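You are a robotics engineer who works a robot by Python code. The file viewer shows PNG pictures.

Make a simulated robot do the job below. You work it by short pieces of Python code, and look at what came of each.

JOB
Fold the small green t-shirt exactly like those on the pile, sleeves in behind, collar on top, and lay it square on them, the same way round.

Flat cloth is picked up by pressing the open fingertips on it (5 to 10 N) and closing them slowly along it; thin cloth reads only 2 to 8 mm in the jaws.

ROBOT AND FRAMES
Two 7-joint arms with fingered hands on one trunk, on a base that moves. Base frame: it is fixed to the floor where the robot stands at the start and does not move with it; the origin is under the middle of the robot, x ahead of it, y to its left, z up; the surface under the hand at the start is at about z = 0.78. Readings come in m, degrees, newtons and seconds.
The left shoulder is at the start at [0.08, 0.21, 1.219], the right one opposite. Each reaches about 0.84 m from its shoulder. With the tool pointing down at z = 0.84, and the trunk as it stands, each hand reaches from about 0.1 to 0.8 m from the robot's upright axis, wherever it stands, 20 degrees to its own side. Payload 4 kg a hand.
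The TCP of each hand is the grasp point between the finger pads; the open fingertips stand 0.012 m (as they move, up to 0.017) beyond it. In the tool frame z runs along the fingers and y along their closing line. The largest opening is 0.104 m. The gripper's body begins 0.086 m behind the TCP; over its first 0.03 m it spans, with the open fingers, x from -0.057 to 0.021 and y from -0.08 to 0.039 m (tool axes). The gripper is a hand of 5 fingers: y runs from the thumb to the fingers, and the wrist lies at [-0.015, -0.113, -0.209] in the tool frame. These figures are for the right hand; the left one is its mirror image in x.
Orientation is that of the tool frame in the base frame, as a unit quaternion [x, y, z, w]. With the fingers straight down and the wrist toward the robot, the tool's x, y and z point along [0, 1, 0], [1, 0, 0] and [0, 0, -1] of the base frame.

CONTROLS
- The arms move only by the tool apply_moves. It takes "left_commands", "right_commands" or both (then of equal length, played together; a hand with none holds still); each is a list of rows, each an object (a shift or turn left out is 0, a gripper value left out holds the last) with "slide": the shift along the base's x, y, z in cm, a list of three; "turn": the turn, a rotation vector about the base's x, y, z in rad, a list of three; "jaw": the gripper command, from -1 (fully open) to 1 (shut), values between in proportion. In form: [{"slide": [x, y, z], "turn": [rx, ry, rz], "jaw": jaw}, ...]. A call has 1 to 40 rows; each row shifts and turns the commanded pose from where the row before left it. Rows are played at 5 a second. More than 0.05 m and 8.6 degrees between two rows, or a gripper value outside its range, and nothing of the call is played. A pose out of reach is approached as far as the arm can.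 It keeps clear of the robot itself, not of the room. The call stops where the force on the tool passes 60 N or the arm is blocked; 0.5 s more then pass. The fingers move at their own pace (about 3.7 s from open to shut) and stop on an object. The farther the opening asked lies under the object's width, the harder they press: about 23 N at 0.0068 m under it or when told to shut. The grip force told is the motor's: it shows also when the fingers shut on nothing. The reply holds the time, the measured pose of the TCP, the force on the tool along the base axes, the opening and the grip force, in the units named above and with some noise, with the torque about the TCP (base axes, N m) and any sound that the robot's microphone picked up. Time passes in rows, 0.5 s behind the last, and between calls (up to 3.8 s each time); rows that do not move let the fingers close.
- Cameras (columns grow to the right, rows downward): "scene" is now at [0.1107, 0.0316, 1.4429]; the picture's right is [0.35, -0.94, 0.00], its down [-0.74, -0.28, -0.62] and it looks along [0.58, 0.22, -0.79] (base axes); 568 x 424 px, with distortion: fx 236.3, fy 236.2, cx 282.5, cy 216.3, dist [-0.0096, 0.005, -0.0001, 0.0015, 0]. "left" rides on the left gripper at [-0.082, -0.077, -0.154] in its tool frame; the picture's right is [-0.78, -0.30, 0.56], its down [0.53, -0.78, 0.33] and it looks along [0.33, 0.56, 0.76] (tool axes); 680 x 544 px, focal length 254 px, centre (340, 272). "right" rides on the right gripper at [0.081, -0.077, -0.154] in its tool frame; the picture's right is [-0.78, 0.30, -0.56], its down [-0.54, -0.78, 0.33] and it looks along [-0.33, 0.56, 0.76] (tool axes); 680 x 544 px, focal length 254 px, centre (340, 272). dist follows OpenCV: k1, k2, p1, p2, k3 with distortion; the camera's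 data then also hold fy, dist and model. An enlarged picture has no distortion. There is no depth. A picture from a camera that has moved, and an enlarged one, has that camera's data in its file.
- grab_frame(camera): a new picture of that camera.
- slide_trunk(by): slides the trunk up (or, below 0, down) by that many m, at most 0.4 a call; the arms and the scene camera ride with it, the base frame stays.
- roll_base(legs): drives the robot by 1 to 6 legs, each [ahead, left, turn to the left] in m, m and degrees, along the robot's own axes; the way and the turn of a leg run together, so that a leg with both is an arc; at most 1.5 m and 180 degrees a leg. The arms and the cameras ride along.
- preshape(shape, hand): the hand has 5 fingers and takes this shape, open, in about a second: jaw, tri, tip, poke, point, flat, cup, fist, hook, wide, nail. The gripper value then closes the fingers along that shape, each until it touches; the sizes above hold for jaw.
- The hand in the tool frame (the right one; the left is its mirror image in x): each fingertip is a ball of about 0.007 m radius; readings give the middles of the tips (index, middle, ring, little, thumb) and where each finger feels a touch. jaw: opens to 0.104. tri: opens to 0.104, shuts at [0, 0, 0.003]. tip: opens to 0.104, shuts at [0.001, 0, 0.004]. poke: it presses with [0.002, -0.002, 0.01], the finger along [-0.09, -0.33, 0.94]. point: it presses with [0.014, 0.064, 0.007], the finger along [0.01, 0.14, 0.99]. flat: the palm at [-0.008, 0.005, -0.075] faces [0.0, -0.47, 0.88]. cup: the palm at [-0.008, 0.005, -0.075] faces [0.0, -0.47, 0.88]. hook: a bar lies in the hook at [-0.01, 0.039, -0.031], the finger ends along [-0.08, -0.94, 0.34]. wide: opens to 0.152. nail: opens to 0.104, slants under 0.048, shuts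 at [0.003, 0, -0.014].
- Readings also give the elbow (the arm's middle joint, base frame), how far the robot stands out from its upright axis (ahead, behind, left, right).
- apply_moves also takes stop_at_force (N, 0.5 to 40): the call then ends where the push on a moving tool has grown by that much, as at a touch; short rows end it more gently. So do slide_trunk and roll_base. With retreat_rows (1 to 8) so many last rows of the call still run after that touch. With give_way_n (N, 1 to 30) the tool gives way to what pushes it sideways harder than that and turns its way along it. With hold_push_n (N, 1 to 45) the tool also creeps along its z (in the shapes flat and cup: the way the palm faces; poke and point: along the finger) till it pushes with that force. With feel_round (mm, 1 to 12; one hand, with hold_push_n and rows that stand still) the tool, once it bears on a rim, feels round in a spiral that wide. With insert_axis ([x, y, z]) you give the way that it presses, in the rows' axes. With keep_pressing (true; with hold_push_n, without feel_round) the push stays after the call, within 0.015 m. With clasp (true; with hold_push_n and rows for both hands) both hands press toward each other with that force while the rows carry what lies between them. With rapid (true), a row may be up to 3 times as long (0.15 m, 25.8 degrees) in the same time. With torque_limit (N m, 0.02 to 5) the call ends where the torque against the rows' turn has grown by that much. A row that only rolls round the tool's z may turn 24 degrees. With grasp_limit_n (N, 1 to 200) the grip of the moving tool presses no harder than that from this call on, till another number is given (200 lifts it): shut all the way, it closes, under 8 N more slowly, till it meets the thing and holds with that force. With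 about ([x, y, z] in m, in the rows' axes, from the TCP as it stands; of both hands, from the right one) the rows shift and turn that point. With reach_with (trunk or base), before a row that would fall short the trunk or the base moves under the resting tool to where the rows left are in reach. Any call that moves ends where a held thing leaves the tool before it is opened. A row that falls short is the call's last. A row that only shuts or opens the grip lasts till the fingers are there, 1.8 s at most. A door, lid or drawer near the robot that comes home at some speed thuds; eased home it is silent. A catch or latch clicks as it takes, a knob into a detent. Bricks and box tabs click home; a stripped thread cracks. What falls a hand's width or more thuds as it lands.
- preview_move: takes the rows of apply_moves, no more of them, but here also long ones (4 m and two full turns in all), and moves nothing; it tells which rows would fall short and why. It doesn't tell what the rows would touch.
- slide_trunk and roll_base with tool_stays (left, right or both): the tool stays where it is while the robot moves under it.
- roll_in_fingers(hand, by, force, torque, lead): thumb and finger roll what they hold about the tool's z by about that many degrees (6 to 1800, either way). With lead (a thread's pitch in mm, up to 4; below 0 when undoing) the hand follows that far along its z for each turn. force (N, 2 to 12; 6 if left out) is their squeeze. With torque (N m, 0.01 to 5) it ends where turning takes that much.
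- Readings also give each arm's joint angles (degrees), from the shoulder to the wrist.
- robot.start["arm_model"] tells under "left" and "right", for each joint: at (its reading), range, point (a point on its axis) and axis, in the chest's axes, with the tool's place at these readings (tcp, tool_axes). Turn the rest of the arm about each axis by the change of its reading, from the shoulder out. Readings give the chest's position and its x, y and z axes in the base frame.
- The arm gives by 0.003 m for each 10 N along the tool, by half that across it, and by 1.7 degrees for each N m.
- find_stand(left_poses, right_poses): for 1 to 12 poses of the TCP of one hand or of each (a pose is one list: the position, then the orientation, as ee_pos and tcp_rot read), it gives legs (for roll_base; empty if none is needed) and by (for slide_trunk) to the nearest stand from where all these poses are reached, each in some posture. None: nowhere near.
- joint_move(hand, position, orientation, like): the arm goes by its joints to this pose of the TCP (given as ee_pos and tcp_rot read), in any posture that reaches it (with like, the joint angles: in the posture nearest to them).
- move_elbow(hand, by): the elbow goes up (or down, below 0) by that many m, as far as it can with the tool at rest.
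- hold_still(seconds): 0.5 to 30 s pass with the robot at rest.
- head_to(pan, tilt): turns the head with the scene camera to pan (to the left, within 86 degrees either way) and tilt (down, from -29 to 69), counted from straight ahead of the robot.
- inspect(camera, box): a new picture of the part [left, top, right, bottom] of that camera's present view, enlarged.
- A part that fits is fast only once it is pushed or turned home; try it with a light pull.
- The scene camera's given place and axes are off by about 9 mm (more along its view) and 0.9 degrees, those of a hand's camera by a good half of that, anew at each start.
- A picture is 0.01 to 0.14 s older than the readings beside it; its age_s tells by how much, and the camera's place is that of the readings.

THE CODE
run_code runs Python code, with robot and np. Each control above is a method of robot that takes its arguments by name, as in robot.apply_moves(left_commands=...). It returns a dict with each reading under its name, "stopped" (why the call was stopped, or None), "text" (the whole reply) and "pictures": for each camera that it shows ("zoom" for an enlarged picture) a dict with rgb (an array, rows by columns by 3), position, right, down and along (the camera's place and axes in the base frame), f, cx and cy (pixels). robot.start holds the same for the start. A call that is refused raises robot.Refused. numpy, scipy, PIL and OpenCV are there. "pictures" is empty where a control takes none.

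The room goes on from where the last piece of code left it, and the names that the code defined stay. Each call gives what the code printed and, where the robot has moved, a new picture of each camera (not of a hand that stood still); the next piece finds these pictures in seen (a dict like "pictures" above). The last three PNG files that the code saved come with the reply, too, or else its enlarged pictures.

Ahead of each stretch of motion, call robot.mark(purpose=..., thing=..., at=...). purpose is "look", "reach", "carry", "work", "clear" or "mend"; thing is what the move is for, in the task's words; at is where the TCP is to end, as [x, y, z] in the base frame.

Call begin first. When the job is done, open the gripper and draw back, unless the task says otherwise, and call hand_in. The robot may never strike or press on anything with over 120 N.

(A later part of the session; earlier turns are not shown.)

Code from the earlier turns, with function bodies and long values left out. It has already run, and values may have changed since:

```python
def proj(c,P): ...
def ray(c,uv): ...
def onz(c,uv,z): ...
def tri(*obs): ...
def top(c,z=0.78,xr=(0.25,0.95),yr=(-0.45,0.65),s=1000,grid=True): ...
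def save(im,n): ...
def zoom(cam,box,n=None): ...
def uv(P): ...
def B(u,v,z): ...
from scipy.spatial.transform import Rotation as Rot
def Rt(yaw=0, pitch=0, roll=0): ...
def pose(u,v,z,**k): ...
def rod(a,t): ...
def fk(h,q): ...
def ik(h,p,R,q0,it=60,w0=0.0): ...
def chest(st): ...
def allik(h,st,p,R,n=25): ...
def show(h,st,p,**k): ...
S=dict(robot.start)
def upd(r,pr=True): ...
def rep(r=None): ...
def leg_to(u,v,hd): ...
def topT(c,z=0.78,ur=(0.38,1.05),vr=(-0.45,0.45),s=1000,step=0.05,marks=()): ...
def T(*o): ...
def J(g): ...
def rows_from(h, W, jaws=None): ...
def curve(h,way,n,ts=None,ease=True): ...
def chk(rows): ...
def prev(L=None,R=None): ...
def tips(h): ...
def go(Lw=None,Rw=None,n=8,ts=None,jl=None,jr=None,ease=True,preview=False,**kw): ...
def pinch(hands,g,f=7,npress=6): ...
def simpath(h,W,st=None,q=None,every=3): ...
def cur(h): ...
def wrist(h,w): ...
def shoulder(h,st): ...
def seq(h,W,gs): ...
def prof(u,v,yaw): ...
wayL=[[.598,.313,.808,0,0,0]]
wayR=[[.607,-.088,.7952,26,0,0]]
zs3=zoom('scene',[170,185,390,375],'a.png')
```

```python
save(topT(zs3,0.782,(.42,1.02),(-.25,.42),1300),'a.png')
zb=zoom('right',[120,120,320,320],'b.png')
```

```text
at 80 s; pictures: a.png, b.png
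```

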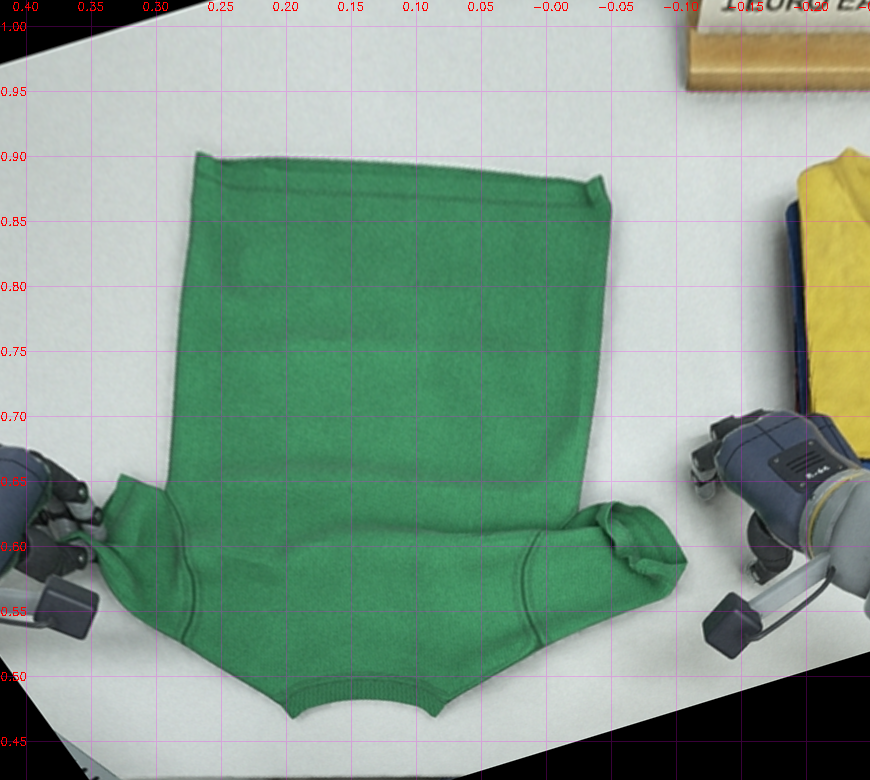

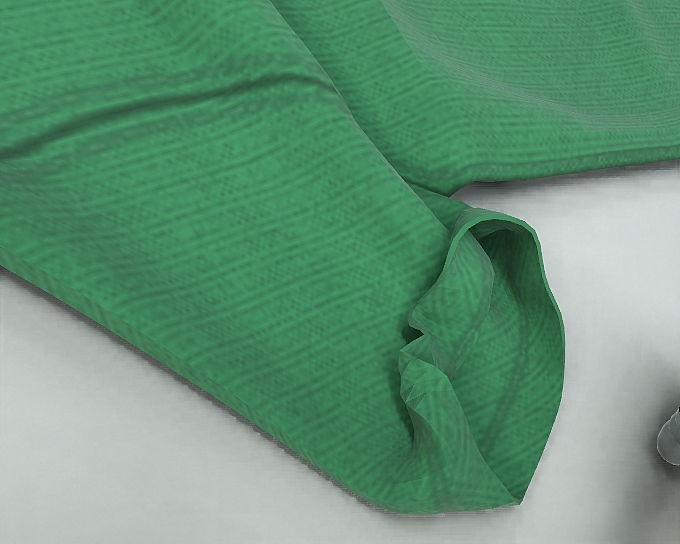

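```python
def segd(a,b,c,d):
    s=np.linspace(0,1,12)[:,None]; P=a+(b-a)*s; Q=c+(d-c)*s
    return np.linalg.norm(P[:,None]-Q[None],axis=-1).min()
def caps(h,q,st=None):
    if st is None: cp=np.array(S['chest position']);cR=np.array(S['chest axes']).T
    else: cp,cR=chest(st)
    t,Tm,pts,ax=fk(h,q); w=lambda p:uv(cR@p+cp); sg=1 if h=='right' else -1
    tl=lambda x,y,z:w(t+Tm@np.array([sg*x,y,z]))
    return dict(upper=(w(pts[1]),w(pts[3]),.055),elbow=(w(pts[3]-ax[3]*.02),w(pts[3]+ax[3]*.02),.055),fore=(w(pts[3]),w(pts[5]),.045),wrist=(w(pts[5]-ax[5]*.02),w(pts[5]+ax[5]*.02),.05),
      palm=(w(pts[5]),tl(-.018,-.02,-.09),.042),fing=(tl(-.018,0,-.08),tl(-.012,0.005,-.02),.042),cam=(tl(0,-.077,-.154),tl(.081,-.077,-.154),.028))
def clear(qL,qR,st=None):
    a=caps('left',qL,st);b=caps('right',qR,st)
    d=min((segd(x[0],x[1],y[0],y[1])-x[2]-y[2],k,l) for k,x in a.items() for l,y in b.items())
    wall=0.47-max(max(x[0][1],x[1][1])+x[2] for x in a.values())
    return round(d[0],3),d[1],d[2],'wall',round(wall,3)
def both(WL,WR,st=None,qL=None,qR=None,every=4):
    a=simpath('left',WL,st,qL,0);b=simpath('right',WR,st,qR,0)
    for i in range(len(a)):
        if i%every==every-1 or i==len(a)-1:
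            print(i,'L',WL[i].round(2),a[i][0].round(0),a[i][1].round(2),'%.3f'%a[i][3],'\n   R',WR[i].round(2),b[i][0].round(0),b[i][1].round(2),'%.3f'%b[i][3],clear(a[i][0],b[i][0],st))
    return a[-1][0],b[-1][0]
def poly(K,m=4):
    K=np.array(K,float); return np.vstack([np.linspace(K[i],K[i+1],m+1)[1:] for i in range(len(K)-1)])
KL=[cur('left'),[.62,.32,.87,0,0,0],[.80,.08,.87,-35,0,0],[.845,-.034,.795,-45,0,0],[.87,-.055,.81,-45,0,0],[.87,.01,.86,-50,5,0],[.87,.07,.805,-55,10,0]]
KR=[cur('right'),[.61,-.125,.84,28,0,0],[.585,-.085,.84,30,0,0],[.582,-.082,.795,30,0,0],[.585,-.125,.81,30,0,0],[.585,.01,.91,38,0,0],[.585,.14,.81,45,0,0]]
both(poly(KL),poly(KR))
prev(rows_from('left',KL[1:]),rows_from('right',KR[1:]))
```

```text
3 L [0.62 0.32 0.87 0.   0.   0.  ] [ 82.   8. -67. 115.  25. -85. -25.] [0.28 0.22 0.92] 0.000 
   R [ 0.61 -0.12  0.84 28.    0.    0.  ] [-74. -55.  31. 135.  -3. -58.  51.] [ 0.42 -0.48  1.06] 0.000 (np.float64(0.276), 'cam', 'cam', 'wall', np.float64(0.067))
7 L [  0.8    0.08   0.87 -35.     0.     0.  ] [ 17.  46. -63.  79.  45. -64.  -5.] [0.47 0.31 1.01] 0.000 
   R [ 0.58 -0.08  0.84 30.    0.    0.  ] [-76. -46.  24. 135. -12. -67.  52.] [ 0.43 -0.45  1.02] 0.000 (np.float64(0.143), 'cam', 'fing', 'wall', np.float64(0.086))
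11 L [  0.84  -0.03   0.8  -45.     0.     0.  ] [ -9.  52. -61.  47.  54. -47. -17.] [0.53 0.23 1.03] 0.000 
   R [ 0.58 -0.08  0.8  30.    0.    0.  ] [-75. -45.  19. 127. -17. -60.  57.] [ 0.43 -0.45  1.02] 0.000 (np.float64(0.101), 'cam', 'fing', 'wall', np.float64(0.173))
15 L [  0.87  -0.06   0.81 -45.     0.     0.  ] [-16.  58. -58.  37.  59. -46. -19.] [0.55 0.2  1.05] 0.000 
   R [ 0.58 -0.12  0.81 30.    0.    0.  ] [-73. -57.  21. 131. -14. -53.  58.] [ 0.42 -0.48  1.07] 0.000 (np.float64(0.128), 'cam', 'fing', 'wall', np.float64(0.202))
19 L [  0.87   0.01   0.86 -50.     5.     0.  ] [ -2.  56. -57.  52.  64. -53. -31.] [0.53 0.26 1.04] 0.000 
   R [ 0.58  0.01  0.91 38.    0.    0.  ] [-96. -12.  46. 135. -10. -94.  28.] [ 0.44 -0.3   0.93] 0.000 (np.float64(0.088), 'cam', 'fing', 'wall', np.float64(0.139))
23 L [  0.87   0.07   0.8  -55.    10.     0.  ] [  3.  50. -52.  43.  77. -51. -60.] [0.51 0.28 1.02] 0.000 
   R [ 0.58  0.14  0.81 45.    0.    0.  ] [-99.   5.  47. 102. -18. -71.  23.] [ 0.41 -0.21  0.92] 0.000 (np.float64(0.045), 'elbow', 'cam', 'wall', np.float64(0.125))
L (np.float64(30.0), np.float64(35.0))
R (np.float64(16.8), np.float64(8.0))
every row is in reach
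at 80 s; pictures: scene
```

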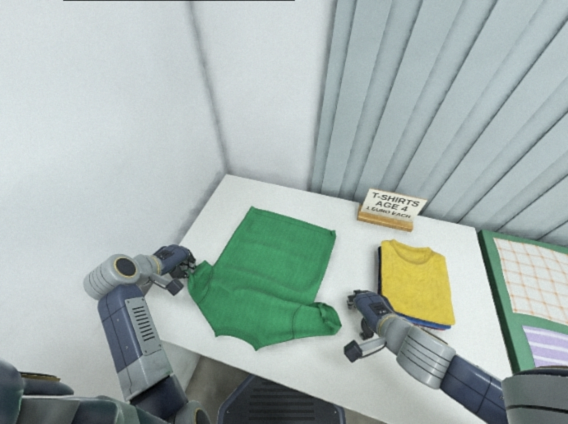

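```python
robot.mark(purpose='reach',thing='green t-shirt, right sleeve and right hem corner',at=B(.582,-.082,.80).tolist())
wayL=[[.598,.345,.799,0,0,0],[.60,.345,.80,0,0,0],[.615,.335,.855,-2,0,0],[.76,.13,.875,-28,0,0],[.853,-.025,.822,-45,0,0]]
wayR=[[.617,-.137,.80,26,0,0],[.612,-.13,.815,27,0,0],[.60,-.11,.835,28,0,0],[.588,-.09,.835,30,0,0],[.582,-.082,.822,30,0,0]]
ts=[0,.12,.2,.36,.68,1]
both(curve('left',wayL,26,ts,False),curve('right',wayR,26,ts,False),every=9)
print(chk(rows_from('left',curve('left',wayL,26,ts,False))))
r=go(wayL,wayR,n=26,ts=ts,ease=False,jl=J(.032),jr=J(.03))
za=zoom('left',[260,230,440,400],'a.png'); zb=zoom('right',[240,230,420,400],'b.png')
save(np.hstack([topT(seen['left'],0.783,(.78,.94),(-.11,.07),2700,0.02,tips('left')),topT(seen['right'],0.784,(.51,.67),(-.15,.03),2700,0.02,tips('right'))]),'c.png')
```

```text
8 L [ 0.61  0.34  0.85 -1.73  0.    0.  ] [ 85.   6. -64. 111.  28. -84. -33.] [0.28 0.2  0.92] 0.000 
   R [ 0.6  -0.11  0.83 27.92  0.    0.  ] [-74. -52.  27. 134.  -8. -61.  52.] [ 0.42 -0.47  1.05] 0.000 (np.float64(0.257), 'elbow', 'cam', 'wall', np.float64(0.048))
17 L [  0.76   0.12   0.87 -28.79   0.     0.  ] [ 27.  39. -64.  91.  39. -70.  -3.] [0.42 0.32 0.98] 0.000 
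   R [ 0.59 -0.09  0.83 30.    0.    0.  ] [-75. -47.  24. 134. -11. -65.  52.] [ 0.43 -0.45  1.03] 0.000 (np.float64(0.164), 'cam', 'fing', 'wall', np.float64(0.076))
25 L [  0.85  -0.02   0.82 -45.     0.     0.  ] [ -8.  54. -59.  49.  54. -51. -17.] [0.54 0.24 1.04] 0.000 
   R [ 0.58 -0.08  0.82 30.    0.    0.  ] [-75. -45.  21. 132. -15. -64.  54.] [ 0.43 -0.45  1.02] 0.000 (np.float64(0.111), 'cam', 'fing', 'wall', np.float64(0.167))
(np.float64(3.83), np.float64(3.9))
left uvz [ 0.8533 -0.0256  0.8208] ypr -44.7 0.1 -0.2 F [-0.9  1.3  3.3] gap 0.0316 grip 0.1 elbow [0.533 0.236 1.032] q [-8.6, 53.5, -57.5, 50.1, 52.7, -51.0, -16.4]
right uvz [ 0.5821 -0.0824  0.8227] ypr 30.1 0.0 -0.1 F [-0.2 -0.1  3. ] gap 0.0289 grip 0.1 elbow [ 0.429 -0.446  1.025] q [-75.4, -46.4, 20.1, 132.1, -15.5, -63.9, 55.1]
t 86.2 base [ 0.2894 -0.0382] hd 16.7 chest z 1.2187 out [0.61, 0.27, 0.28, 0.5]
Traceback (most recent call last):
  File "code47", line 10, in <module>
    save(np.hstack([topT(seen['left'],0.783,(.78,.94),(-.11,.07),2700,0.02,tips('left')),topT(seen['right'],0.784,(.51,.67),(-.15,.03),2700,0.02,tips('right'))]),'c.png')
         ~~~~~~~~~^^^^^^^^^^^^^^^^^^^^^^^^^^^^^^^^^^^^^^^^^^^^^^^^^^^^^^^^^^^^^^^^^^^^^^^^^^^^^^^^^^^^^^^^^^^^^^^^^^^^^^^^^^^^^^^^^^^^^^^^^^^^^^^^^^^^^^^^^^^^^^^
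ValueError: all the input array dimensions except for the concatenation axis must match exactly, but along dimension 0, the array at index 0 has size 431 and the array at index 1 has size 432
at 86 s; pictures: scene, right, left, a.png, b.png
```

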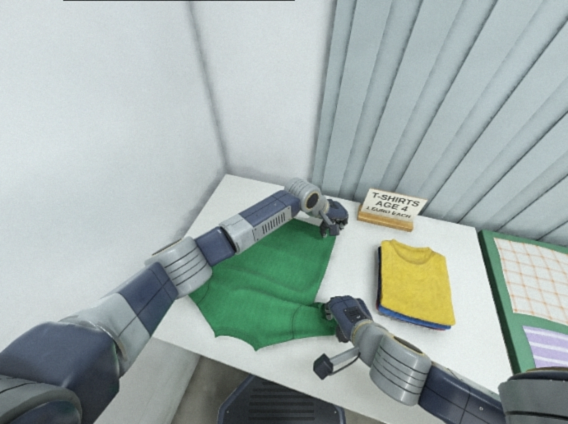

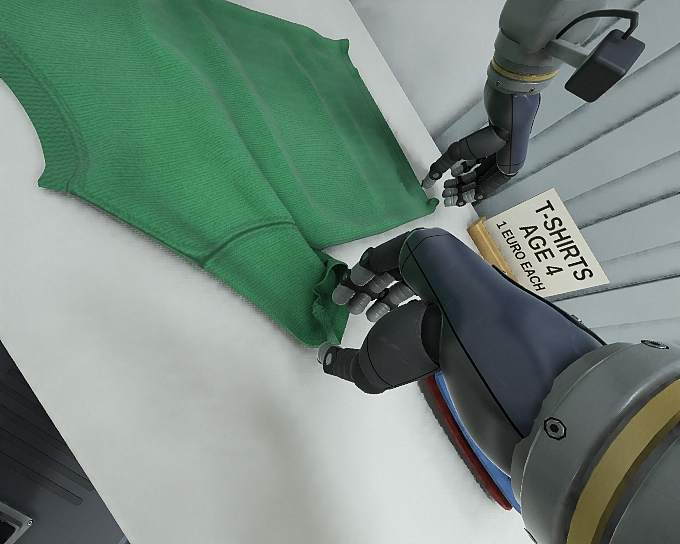

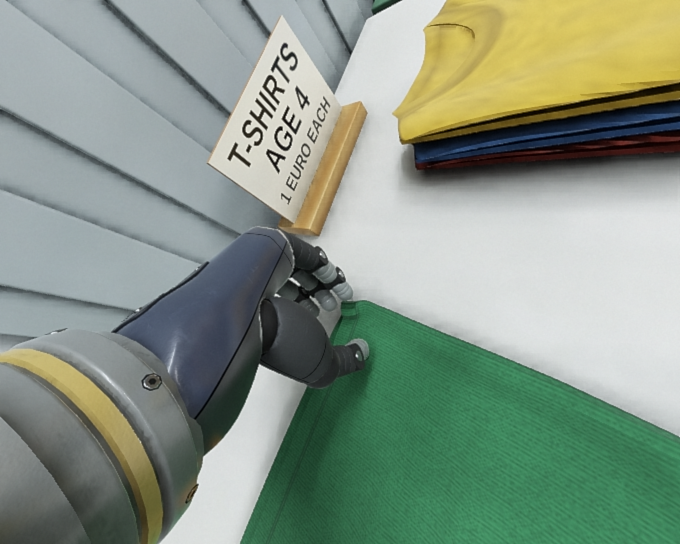

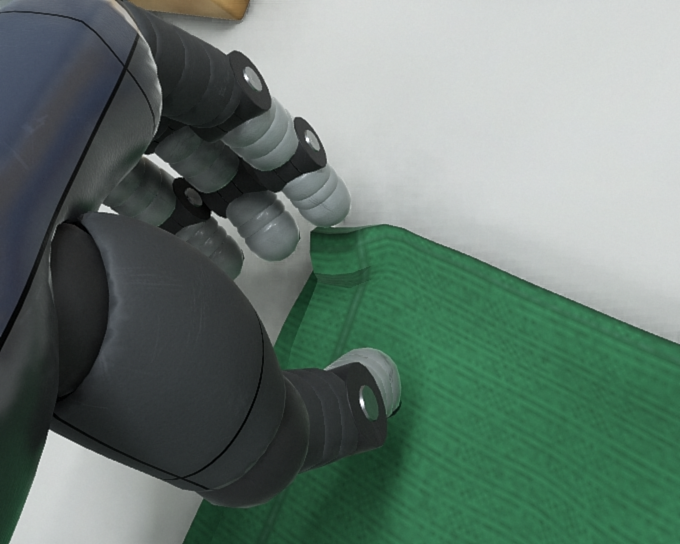

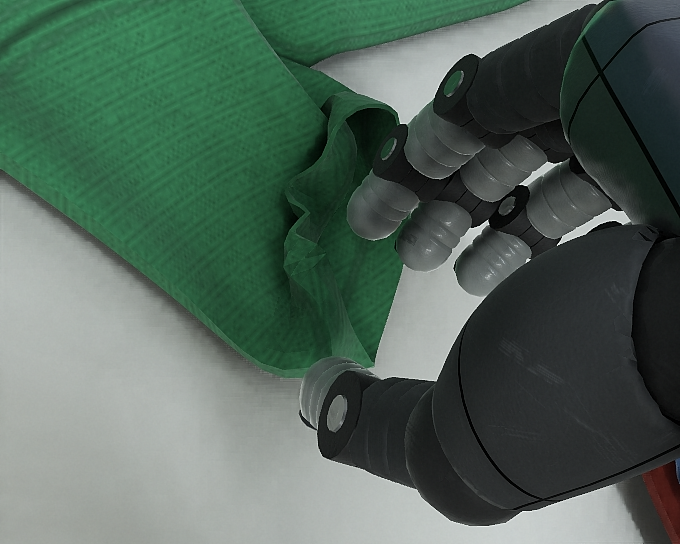

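```python
def hs(*ims):
    m=min(i.shape[0] for i in ims); return np.hstack([i[:m] for i in ims])
P3={k:dict(v) for k,v in seen.items()}
save(hs(topT(seen['left'],0.783,(.78,.94),(-.11,.07),2700,0.02,tips('left')),topT(seen['right'],0.784,(.51,.67),(-.15,.03),2700,0.02,tips('right'))),'c.png')
zpl=zoom('left',[380,0,680,200],'a.png')
```

```text
at 86 s; pictures: c.png, a.png
```

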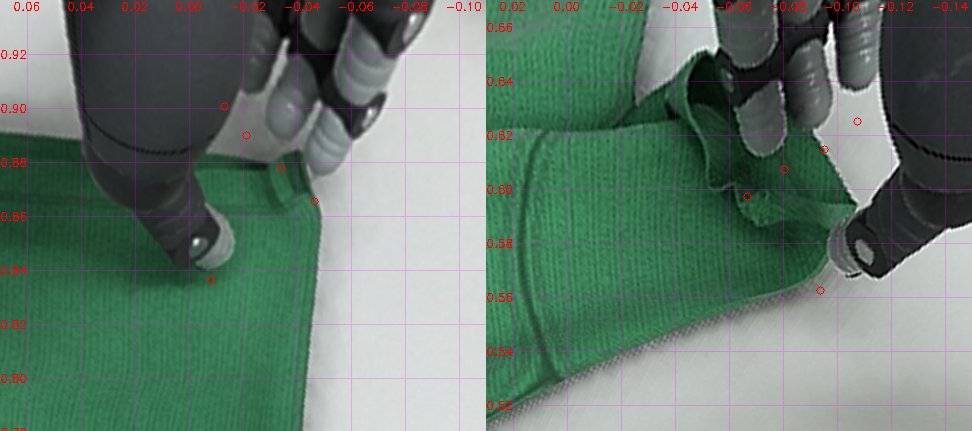

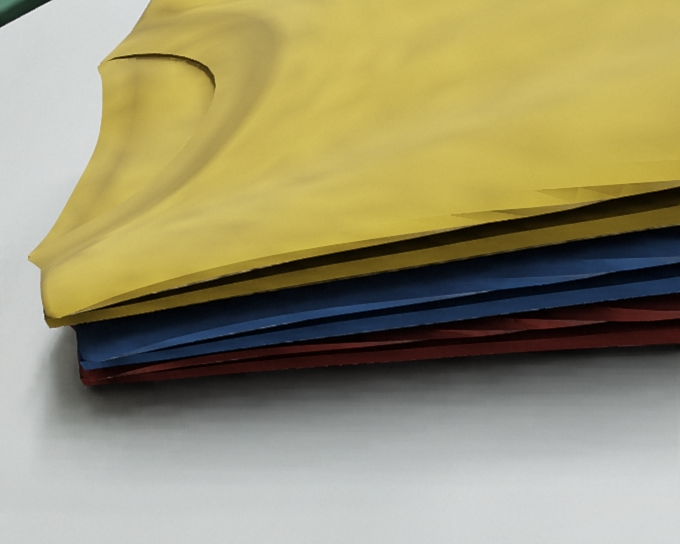

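```python
go([[.850,-.022,.799,-45,0,0]],[[.584,-.075,.800,30,0,0]],n=4)
r=pinch(('left','right'),0.031,f=7,npress=5)
za=zoom('left',[270,240,430,380],'a.png'); zb=zoom('right',[250,240,410,380],'b.png')
```

```text
left uvz [ 0.849  -0.0222  0.7993] ypr -45.1 0.0 -0.2 F [-1.1  1.3  2.3] gap 0.0316 grip 0.1 elbow [0.528 0.235 1.024] q [-8.7, 51.6, -57.4, 48.3, 53.1, -48.8, -19.0]
right uvz [ 0.5838 -0.0741  0.8001] ypr 30.1 0.0 -0.1 F [-0.1  1.7 -1.2] gap 0.0289 grip 0.1 elbow [ 0.428 -0.438  1.015] q [-75.2, -43.8, 18.9, 127.3, -17.3, -61.6, 56.0]
t 87.4 base [ 0.2894 -0.0382] hd 16.7 chest z 1.2187 out [0.61, 0.27, 0.28, 0.5]
left uvz [ 0.8493 -0.0228  0.7933] ypr -45.2 0.3 -0.2 F [-3.4  0.1  7.9] gap 0.0059 grip 22.9 elbow [0.526 0.233 1.023] q [-9.2, 51.3, -57.0, 46.9, 53.5, -47.6, -20.2]
right uvz [ 0.5837 -0.073   0.7929] ypr 30.2 0.5 0.1 F [-1.5  1.9  5.8] gap 0.0082 grip 22.8 elbow [ 0.426 -0.437  1.015] q [-74.6, -43.6, 18.3, 125.7, -18.1, -59.8, 56.6]
t 91.8 base [ 0.2894 -0.0382] hd 16.7 chest z 1.2188 out [0.61, 0.27, 0.28, 0.49]
at 92 s; pictures: scene, right, left, a.png, b.png
```

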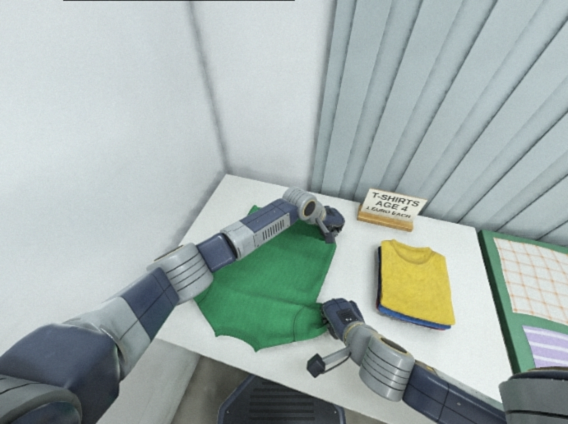

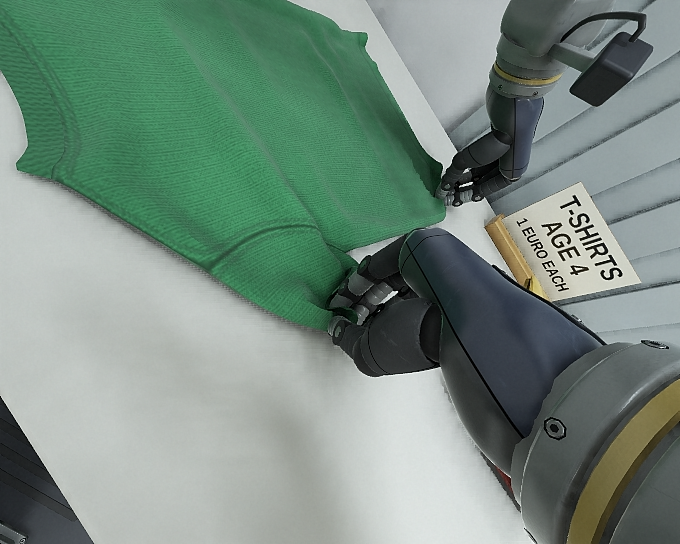

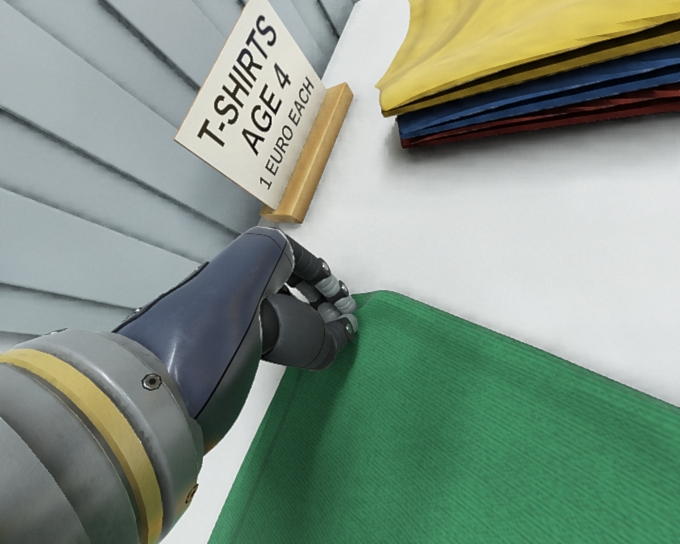

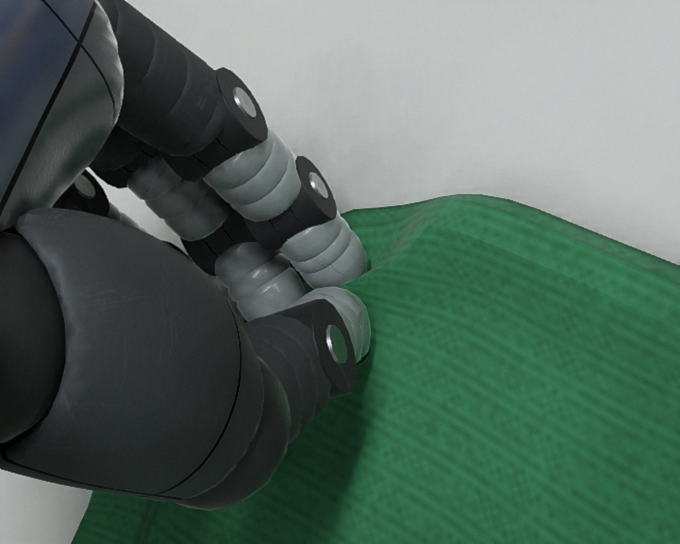

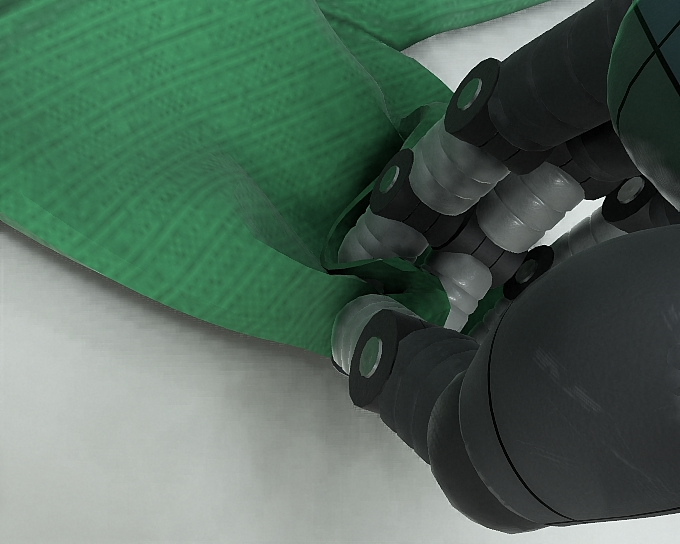

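```python
robot.mark(purpose='work',thing='green t-shirt, draw the right side straight and fold it in',at=B(.585,.14,.81).tolist())
r=go([[.858,-.026,.812,-45,0,0],[.884,-.040,.812,-45,0,0]],[[.583,-.088,.812,30,0,0],[.580,-.126,.812,30,0,0]],n=9,ts=[0,.35,1])
zs3=zoom('scene',[170,185,390,375])
save(topT(zs3,0.782,(.42,1.02),(-.25,.42),1300),'a.png')
```

```text
left uvz [ 0.8841 -0.0392  0.8088] ypr -45.1 -0.6 -0.1 F [-2.1 -0.1  2.1] gap 0.002 grip 22.9 elbow [0.555 0.198 1.054] q [-17.7, 58.7, -53.2, 32.9, 58.7, -46.8, -25.1]
right uvz [ 0.5802 -0.1279  0.8097] ypr 29.6 -0.7 -0.1 F [-0.8  2.6 -0.2] gap 0.0039 grip 23.1 elbow [ 0.407 -0.479  1.075] q [-70.3, -57.6, 18.7, 131.6, -14.9, -52.2, 57.4]
t 94.0 base [ 0.2894 -0.0382] hd 16.7 chest z 1.2196 out [0.64, 0.27, 0.29, 0.53]
at 94 s; pictures: scene, right, left, a.png
```

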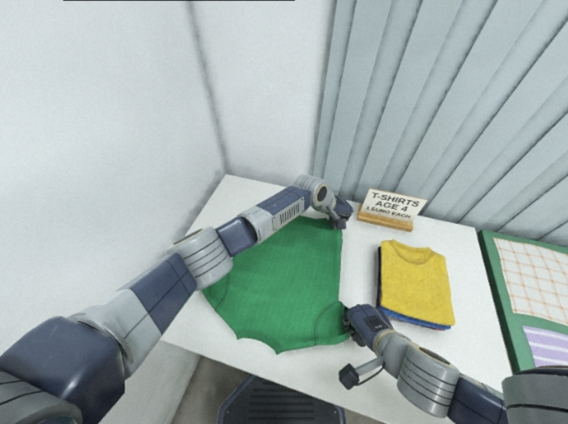

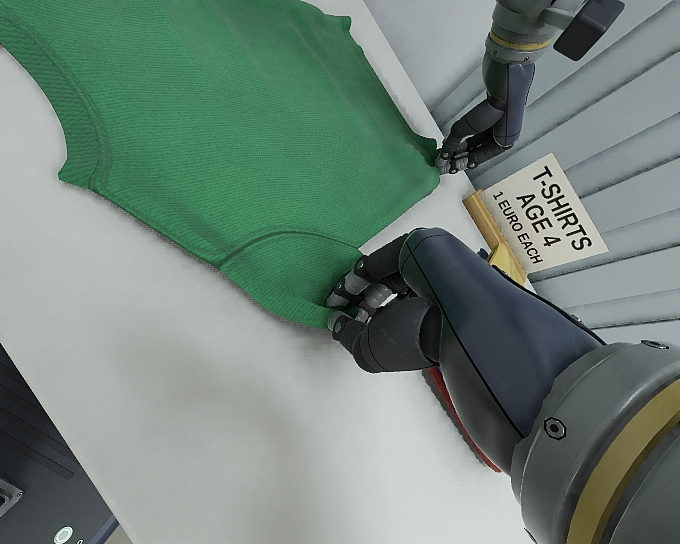

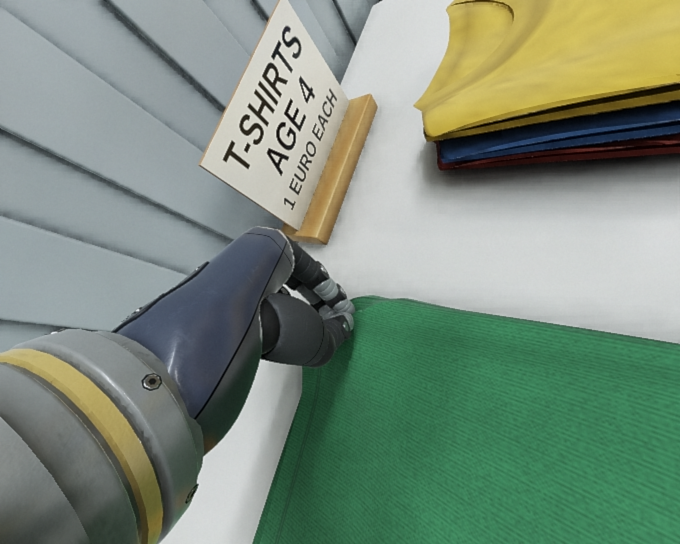

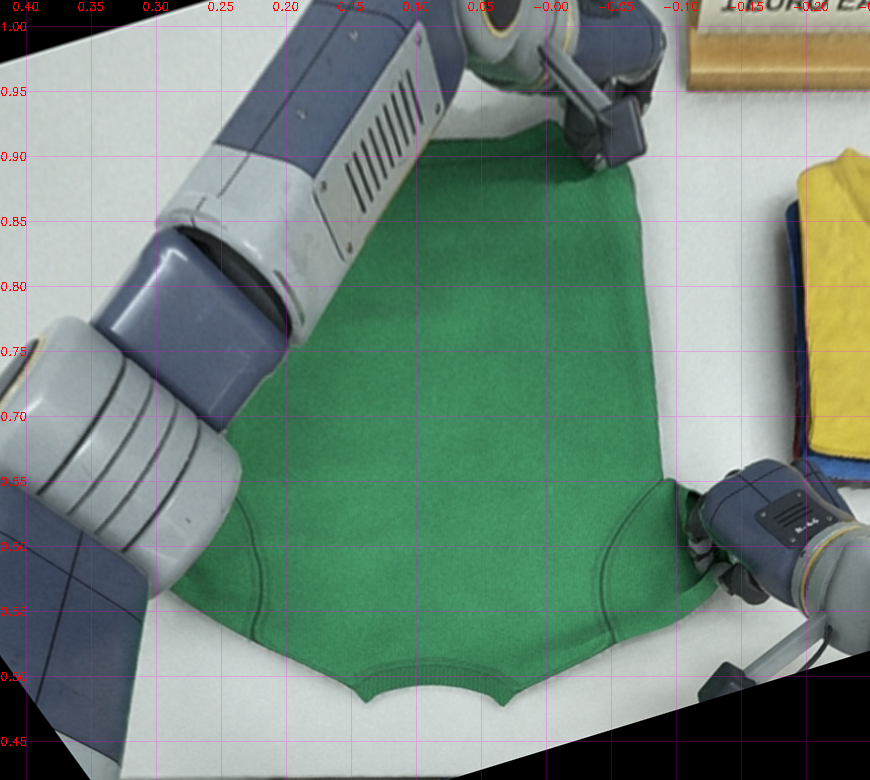

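```python
save(hs(topT(seen['right'],0.782,(.44,.96),(-.16,.36),1150),topT(seen['left'],0.782,(.44,.96),(-.16,.2),1150)),'a.png')
zb=zoom('right',[270,0,470,200],'b.png')
```

```text
at 94 s; pictures: a.png, b.png
```

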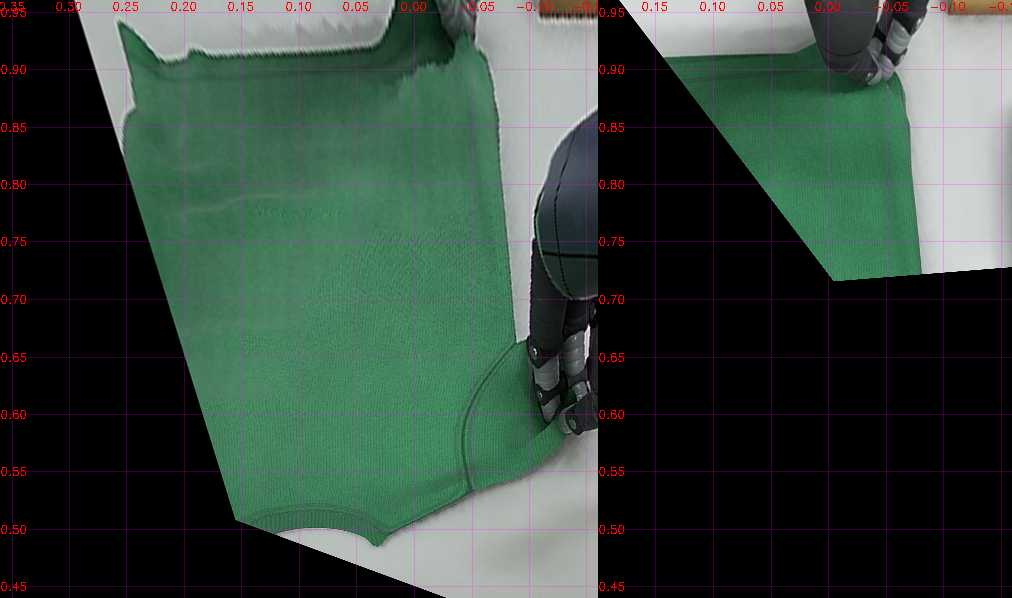

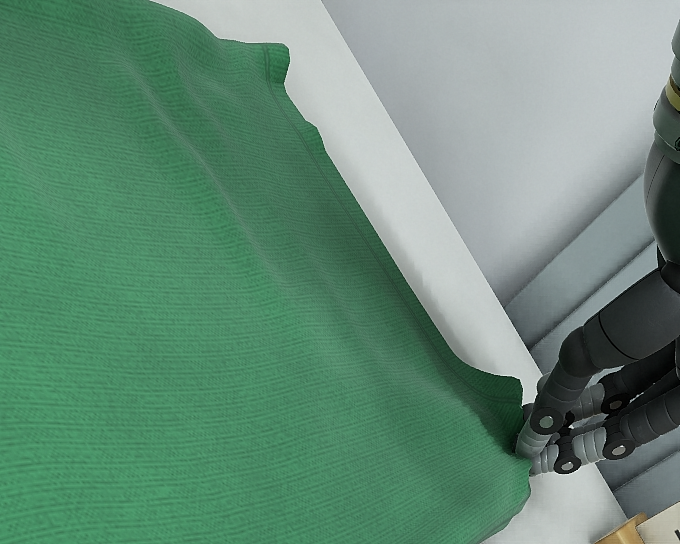

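```python
def ypr(yaw,wroll,pitch=0):
    R=Rot.from_euler('x',wroll,degrees=True)*Rot.from_euler('z',yaw,degrees=True)*Rot.from_euler('y',-pitch,degrees=True)
    y,p,r=R.as_euler('ZYX',degrees=True); return [y,-p,r]
wayL=[[.884,-.027,.826]+ypr(-45,-10),[.884,-.002,.836]+ypr(-45,-22),[.884,.02,.83]+ypr(-45,-33),[.884,.033,.818]+ypr(-45,-40)]
wayR=[[.58,-.085,.868,33,0,0],[.58,-.005,.898,37,0,0],[.58,.075,.868,41,0,0],[.58,.113,.818,44,0,0]]
print(np.round(wayL,3))
both(curve('left',wayL,20),curve('right',wayR,20),every=5)
go(wayL,wayR,n=20,preview=True)
Rf=Rt(*wayL[-1][3:]); print([uv(B(*wayL[-1][:3])+Rf.apply(t)).round(3) for t in S['left_fingertips']], uv(B(*wayL[-1][:3])+Rf.apply([-0.082,-0.077,-0.154])),uv(B(*wayL[-1][:3])+Rf.apply([0.058,-0.068,-0.086])))
```

```text
[[  0.884  -0.027   0.826 -44.561   7.053  -7.107]
 [  0.884  -0.002   0.836 -42.836  15.36  -15.944]
 [  0.884   0.02    0.83  -39.986  22.651 -24.665]
 [  0.884   0.033   0.818 -37.454  27.034 -30.682]]
4 L [  0.88  -0.03   0.82 -44.78   4.94  -5.05] [-13.  56. -49.  37.  65. -47. -31.] [0.54 0.21 1.04] 0.000 
   R [ 0.58 -0.1   0.86 32.03 -0.07 -0.01] [-76. -52.  24. 139.  -9. -65.  52.] [ 0.43 -0.47  1.05] 0.000 (np.float64(0.142), 'cam', 'fing', 'wall', np.float64(0.187))
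9 L [  0.88  -0.     0.84 -42.84  15.36 -15.94] [ -7.  52. -40.  37.  80. -50. -49.] [0.52 0.24 1.02] 0.000 
   R [ 0.58 -0.01  0.9  37.    0.    0.  ] [-91. -19.  39. 136. -10. -90.  35.] [ 0.45 -0.33  0.94] 0.000 (np.float64(0.125), 'cam', 'fing', 'wall', np.float64(0.163))
14 L [  0.88   0.02   0.83 -39.27  24.07 -26.52] [ -7.  52. -29.  23.  96. -57. -70.] [0.52 0.23 1.02] 0.000 
   R [ 0.58  0.09  0.86 41.9   0.    0.  ] [-96.  -2.  41. 117. -16. -83.  27.] [ 0.43 -0.25  0.92] 0.000 (np.float64(0.045), 'elbow', 'cam', 'wall', np.float64(0.164))
19 L [  0.88   0.03   0.82 -37.45  27.03 -30.68] [ -8.  55. -24.  11. 102. -61. -80.] [0.54 0.23 1.03] 0.000 
   R [ 0.58  0.11  0.82 44.    0.    0.  ] [-96.  -1.  41. 108. -16. -74.  28.] [ 0.42 -0.24  0.92] 0.000 (np.float64(0.04), 'elbow', 'cam', 'wall', np.float64(0.171))
L (np.float64(0.79), np.float64(3.3))
R (np.float64(2.52), np.float64(1.1))
every row is in reach
[array([0.889, 0.025, 0.819]), array([0.897, 0.033, 0.815]), array([0.906, 0.046, 0.806]), array([0.918, 0.062, 0.81 ]), array([0.885, 0.035, 0.816])] [0.7716 0.1293 0.9382] [0.8769 0.1565 0.8266]
at 94 s; pictures: scene
```

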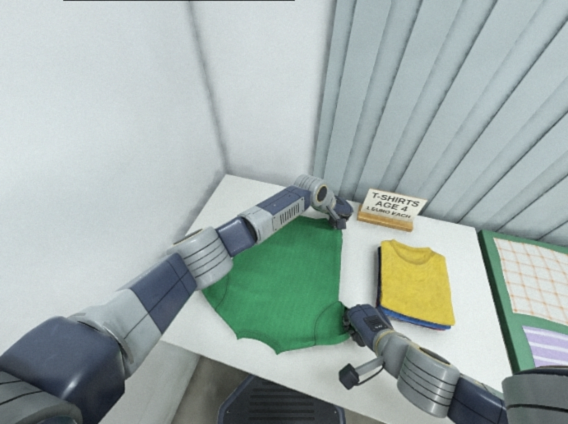

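```python
wayL=[[.884,-.027,.826]+ypr(-45,-9),[.883,-.002,.837]+ypr(-45,-19),[.882,.02,.83]+ypr(-45,-28),[.882,.033,.816]+ypr(-45,-33)]
r=go(wayL,wayR,n=20)
zs3=zoom('scene',[200,190,370,370],'a.png')
save(topT(zs3,0.785,(.44,.96),(-.16,.36),1400),'b.png')
```

```text
left uvz [0.8821 0.0339 0.8165] ypr -39.6 22.9 -24.7 F [-2.7  1.4  2.4] gap 0.0008 grip 23.3 elbow [0.517 0.238 1.015] q [-5.8, 50.3, -29.2, 24.9, 93.4, -56.1, -69.1]
right uvz [0.58   0.1143 0.8173] ypr 44.0 0.1 -0.1 F [-1.1  0.   0. ] gap 0.0039 grip 23.2 elbow [ 0.423 -0.244  0.921] q [-89.7, -1.9, 34.2, 108.4, -16.6, -74.0, 28.5]
t 98.6 base [ 0.2894 -0.0382] hd 16.7 chest z 1.2199 out [0.67, 0.27, 0.28, 0.31]
at 99 s; pictures: scene, right, left, a.png, b.png
```

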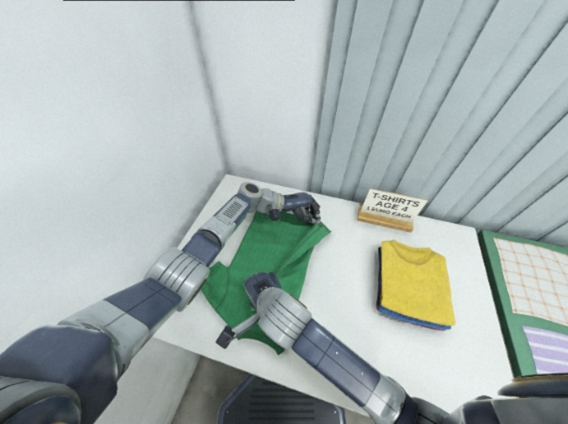

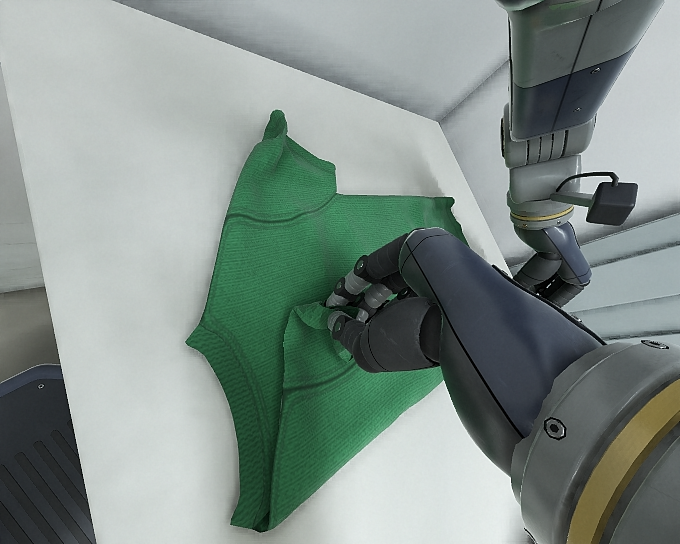

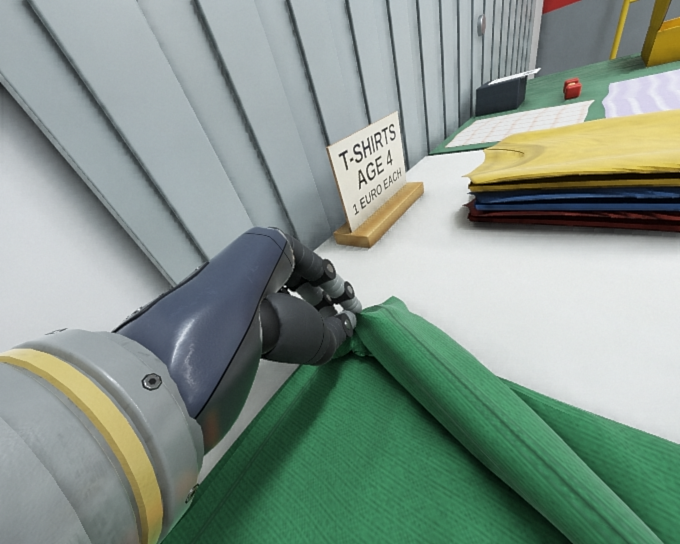

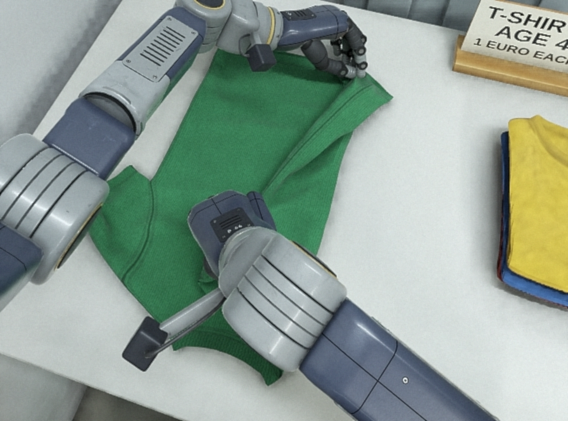

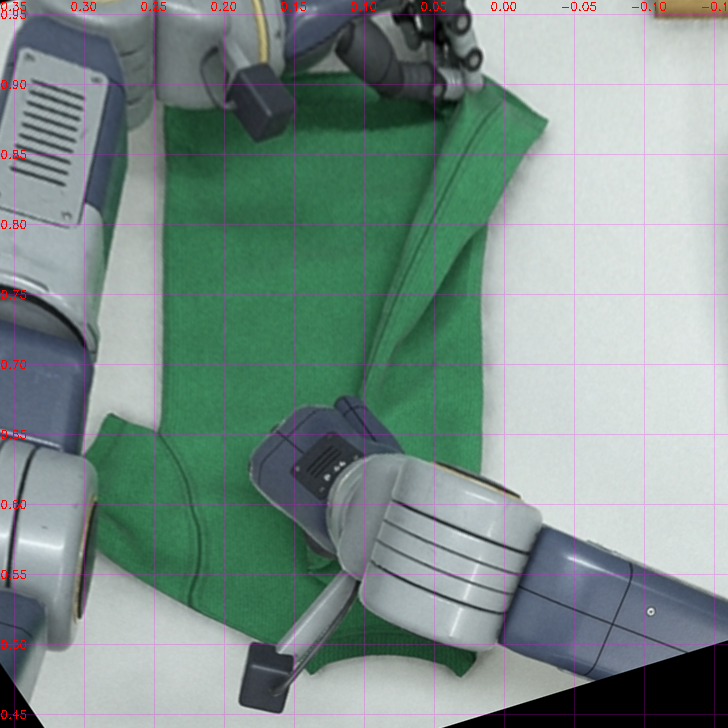

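```python
za=zoom('left',[290,260,530,450],'a.png')
zb=zoom('scene',[285,200,345,270],'b.png')
save(topT(seen['right'],0.785,(.45,.72),(-.05,.36),2400,0.02,tips('right')),'c.png')
```

```text
at 100 s; pictures: a.png, b.png, c.png
```

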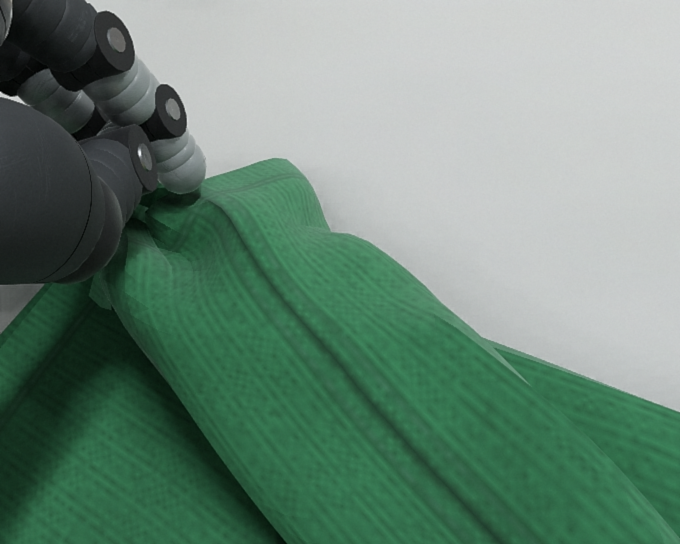

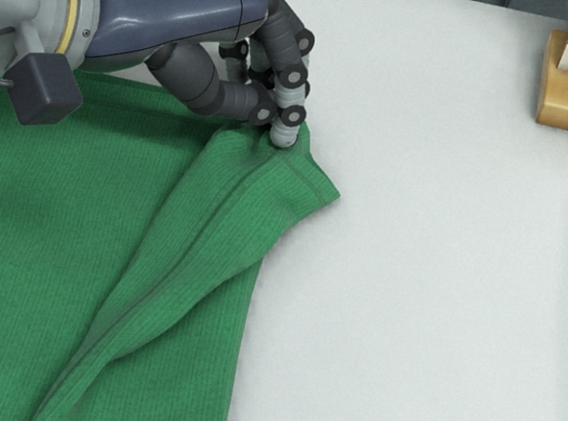

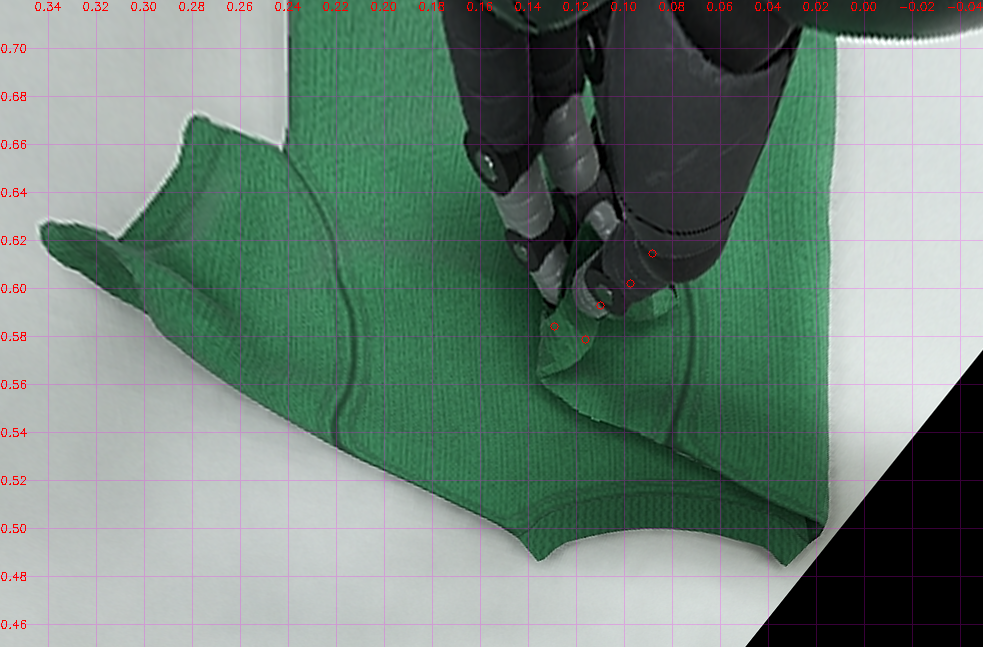

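```python
robot.mark(purpose='mend',thing='green t-shirt, reset the right fold line',at=B(.58,.075,.815).tolist())
wayL=[[.882,.02,.838]+ypr(-45,-25),[.882,.008,.848]+ypr(-45,-20),[.882,.05,.842]+ypr(-45,-24),[.882,.085,.812]+ypr(-45,-28)]
wayR=[[.58,.055,.868,41,0,0],[.58,-.015,.896,38,0,0],[.58,.045,.872,40,0,0],[.58,.074,.817,42,0,0]]
both(curve('left',wayL,22),curve('right',wayR,22),every=11)
r=go(wayL,wayR,n=22)
zs3=zoom('scene',[200,190,370,370],'a.png')
save(hs(topT(zs3,0.785,(.44,.96),(-.1,.36),1300),topT(seen['right'],0.785,(.44,.96),(-.1,.2),1300)),'b.png')
```

```text
10 L [  0.88   0.01   0.85 -43.22  14.   -14.43] [ -5.  52. -41.  41.  76. -52. -45.] [0.52 0.24 1.02] 0.000 
   R [ 0.58 -0.02  0.9  38.    0.    0.  ] [-85. -22.  34. 137.  -8. -87.  33.] [ 0.44 -0.35  0.95] 0.000 (np.float64(0.13), 'cam', 'fing', 'wall', np.float64(0.154))
21 L [  0.88   0.09   0.81 -41.44  19.39 -20.61] [ -1.  52. -32.  24.  90. -59. -69.] [0.52 0.26 1.02] 0.000 
   R [ 0.58  0.07  0.82 42.    0.    0.  ] [-90. -10.  33. 114. -14. -74.  34.] [ 0.44 -0.29  0.93] 0.000 (np.float64(0.086), 'elbow', 'cam', 'wall', np.float64(0.14))
STOPPED: stopped in row 1 (left hand): the held thing left the tool; the commanded pose is now the measured one
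left uvz [0.8818 0.0321 0.8176] ypr -39.7 22.4 -24.6 F [-0.8  1.3  1.6] gap 0.0 grip 5.9 elbow [0.517 0.238 1.014] q [-5.7, 50.1, -29.8, 25.9, 92.6, -55.8, -67.7]
right uvz [0.5798 0.1109 0.8214] ypr 44.0 0.1 -0.1 F [-1.8  3.4  1.6] gap 0.0039 grip 22.4 elbow [ 0.423 -0.247  0.921] q [-89.6, -2.3, 34.2, 109.6, -16.3, -74.7, 28.3]
t 101.1 base [ 0.2894 -0.0382] hd 16.7 chest z 1.2199 out [0.67, 0.27, 0.28, 0.31]
at 101 s; pictures: scene, right, a.png, b.png
```

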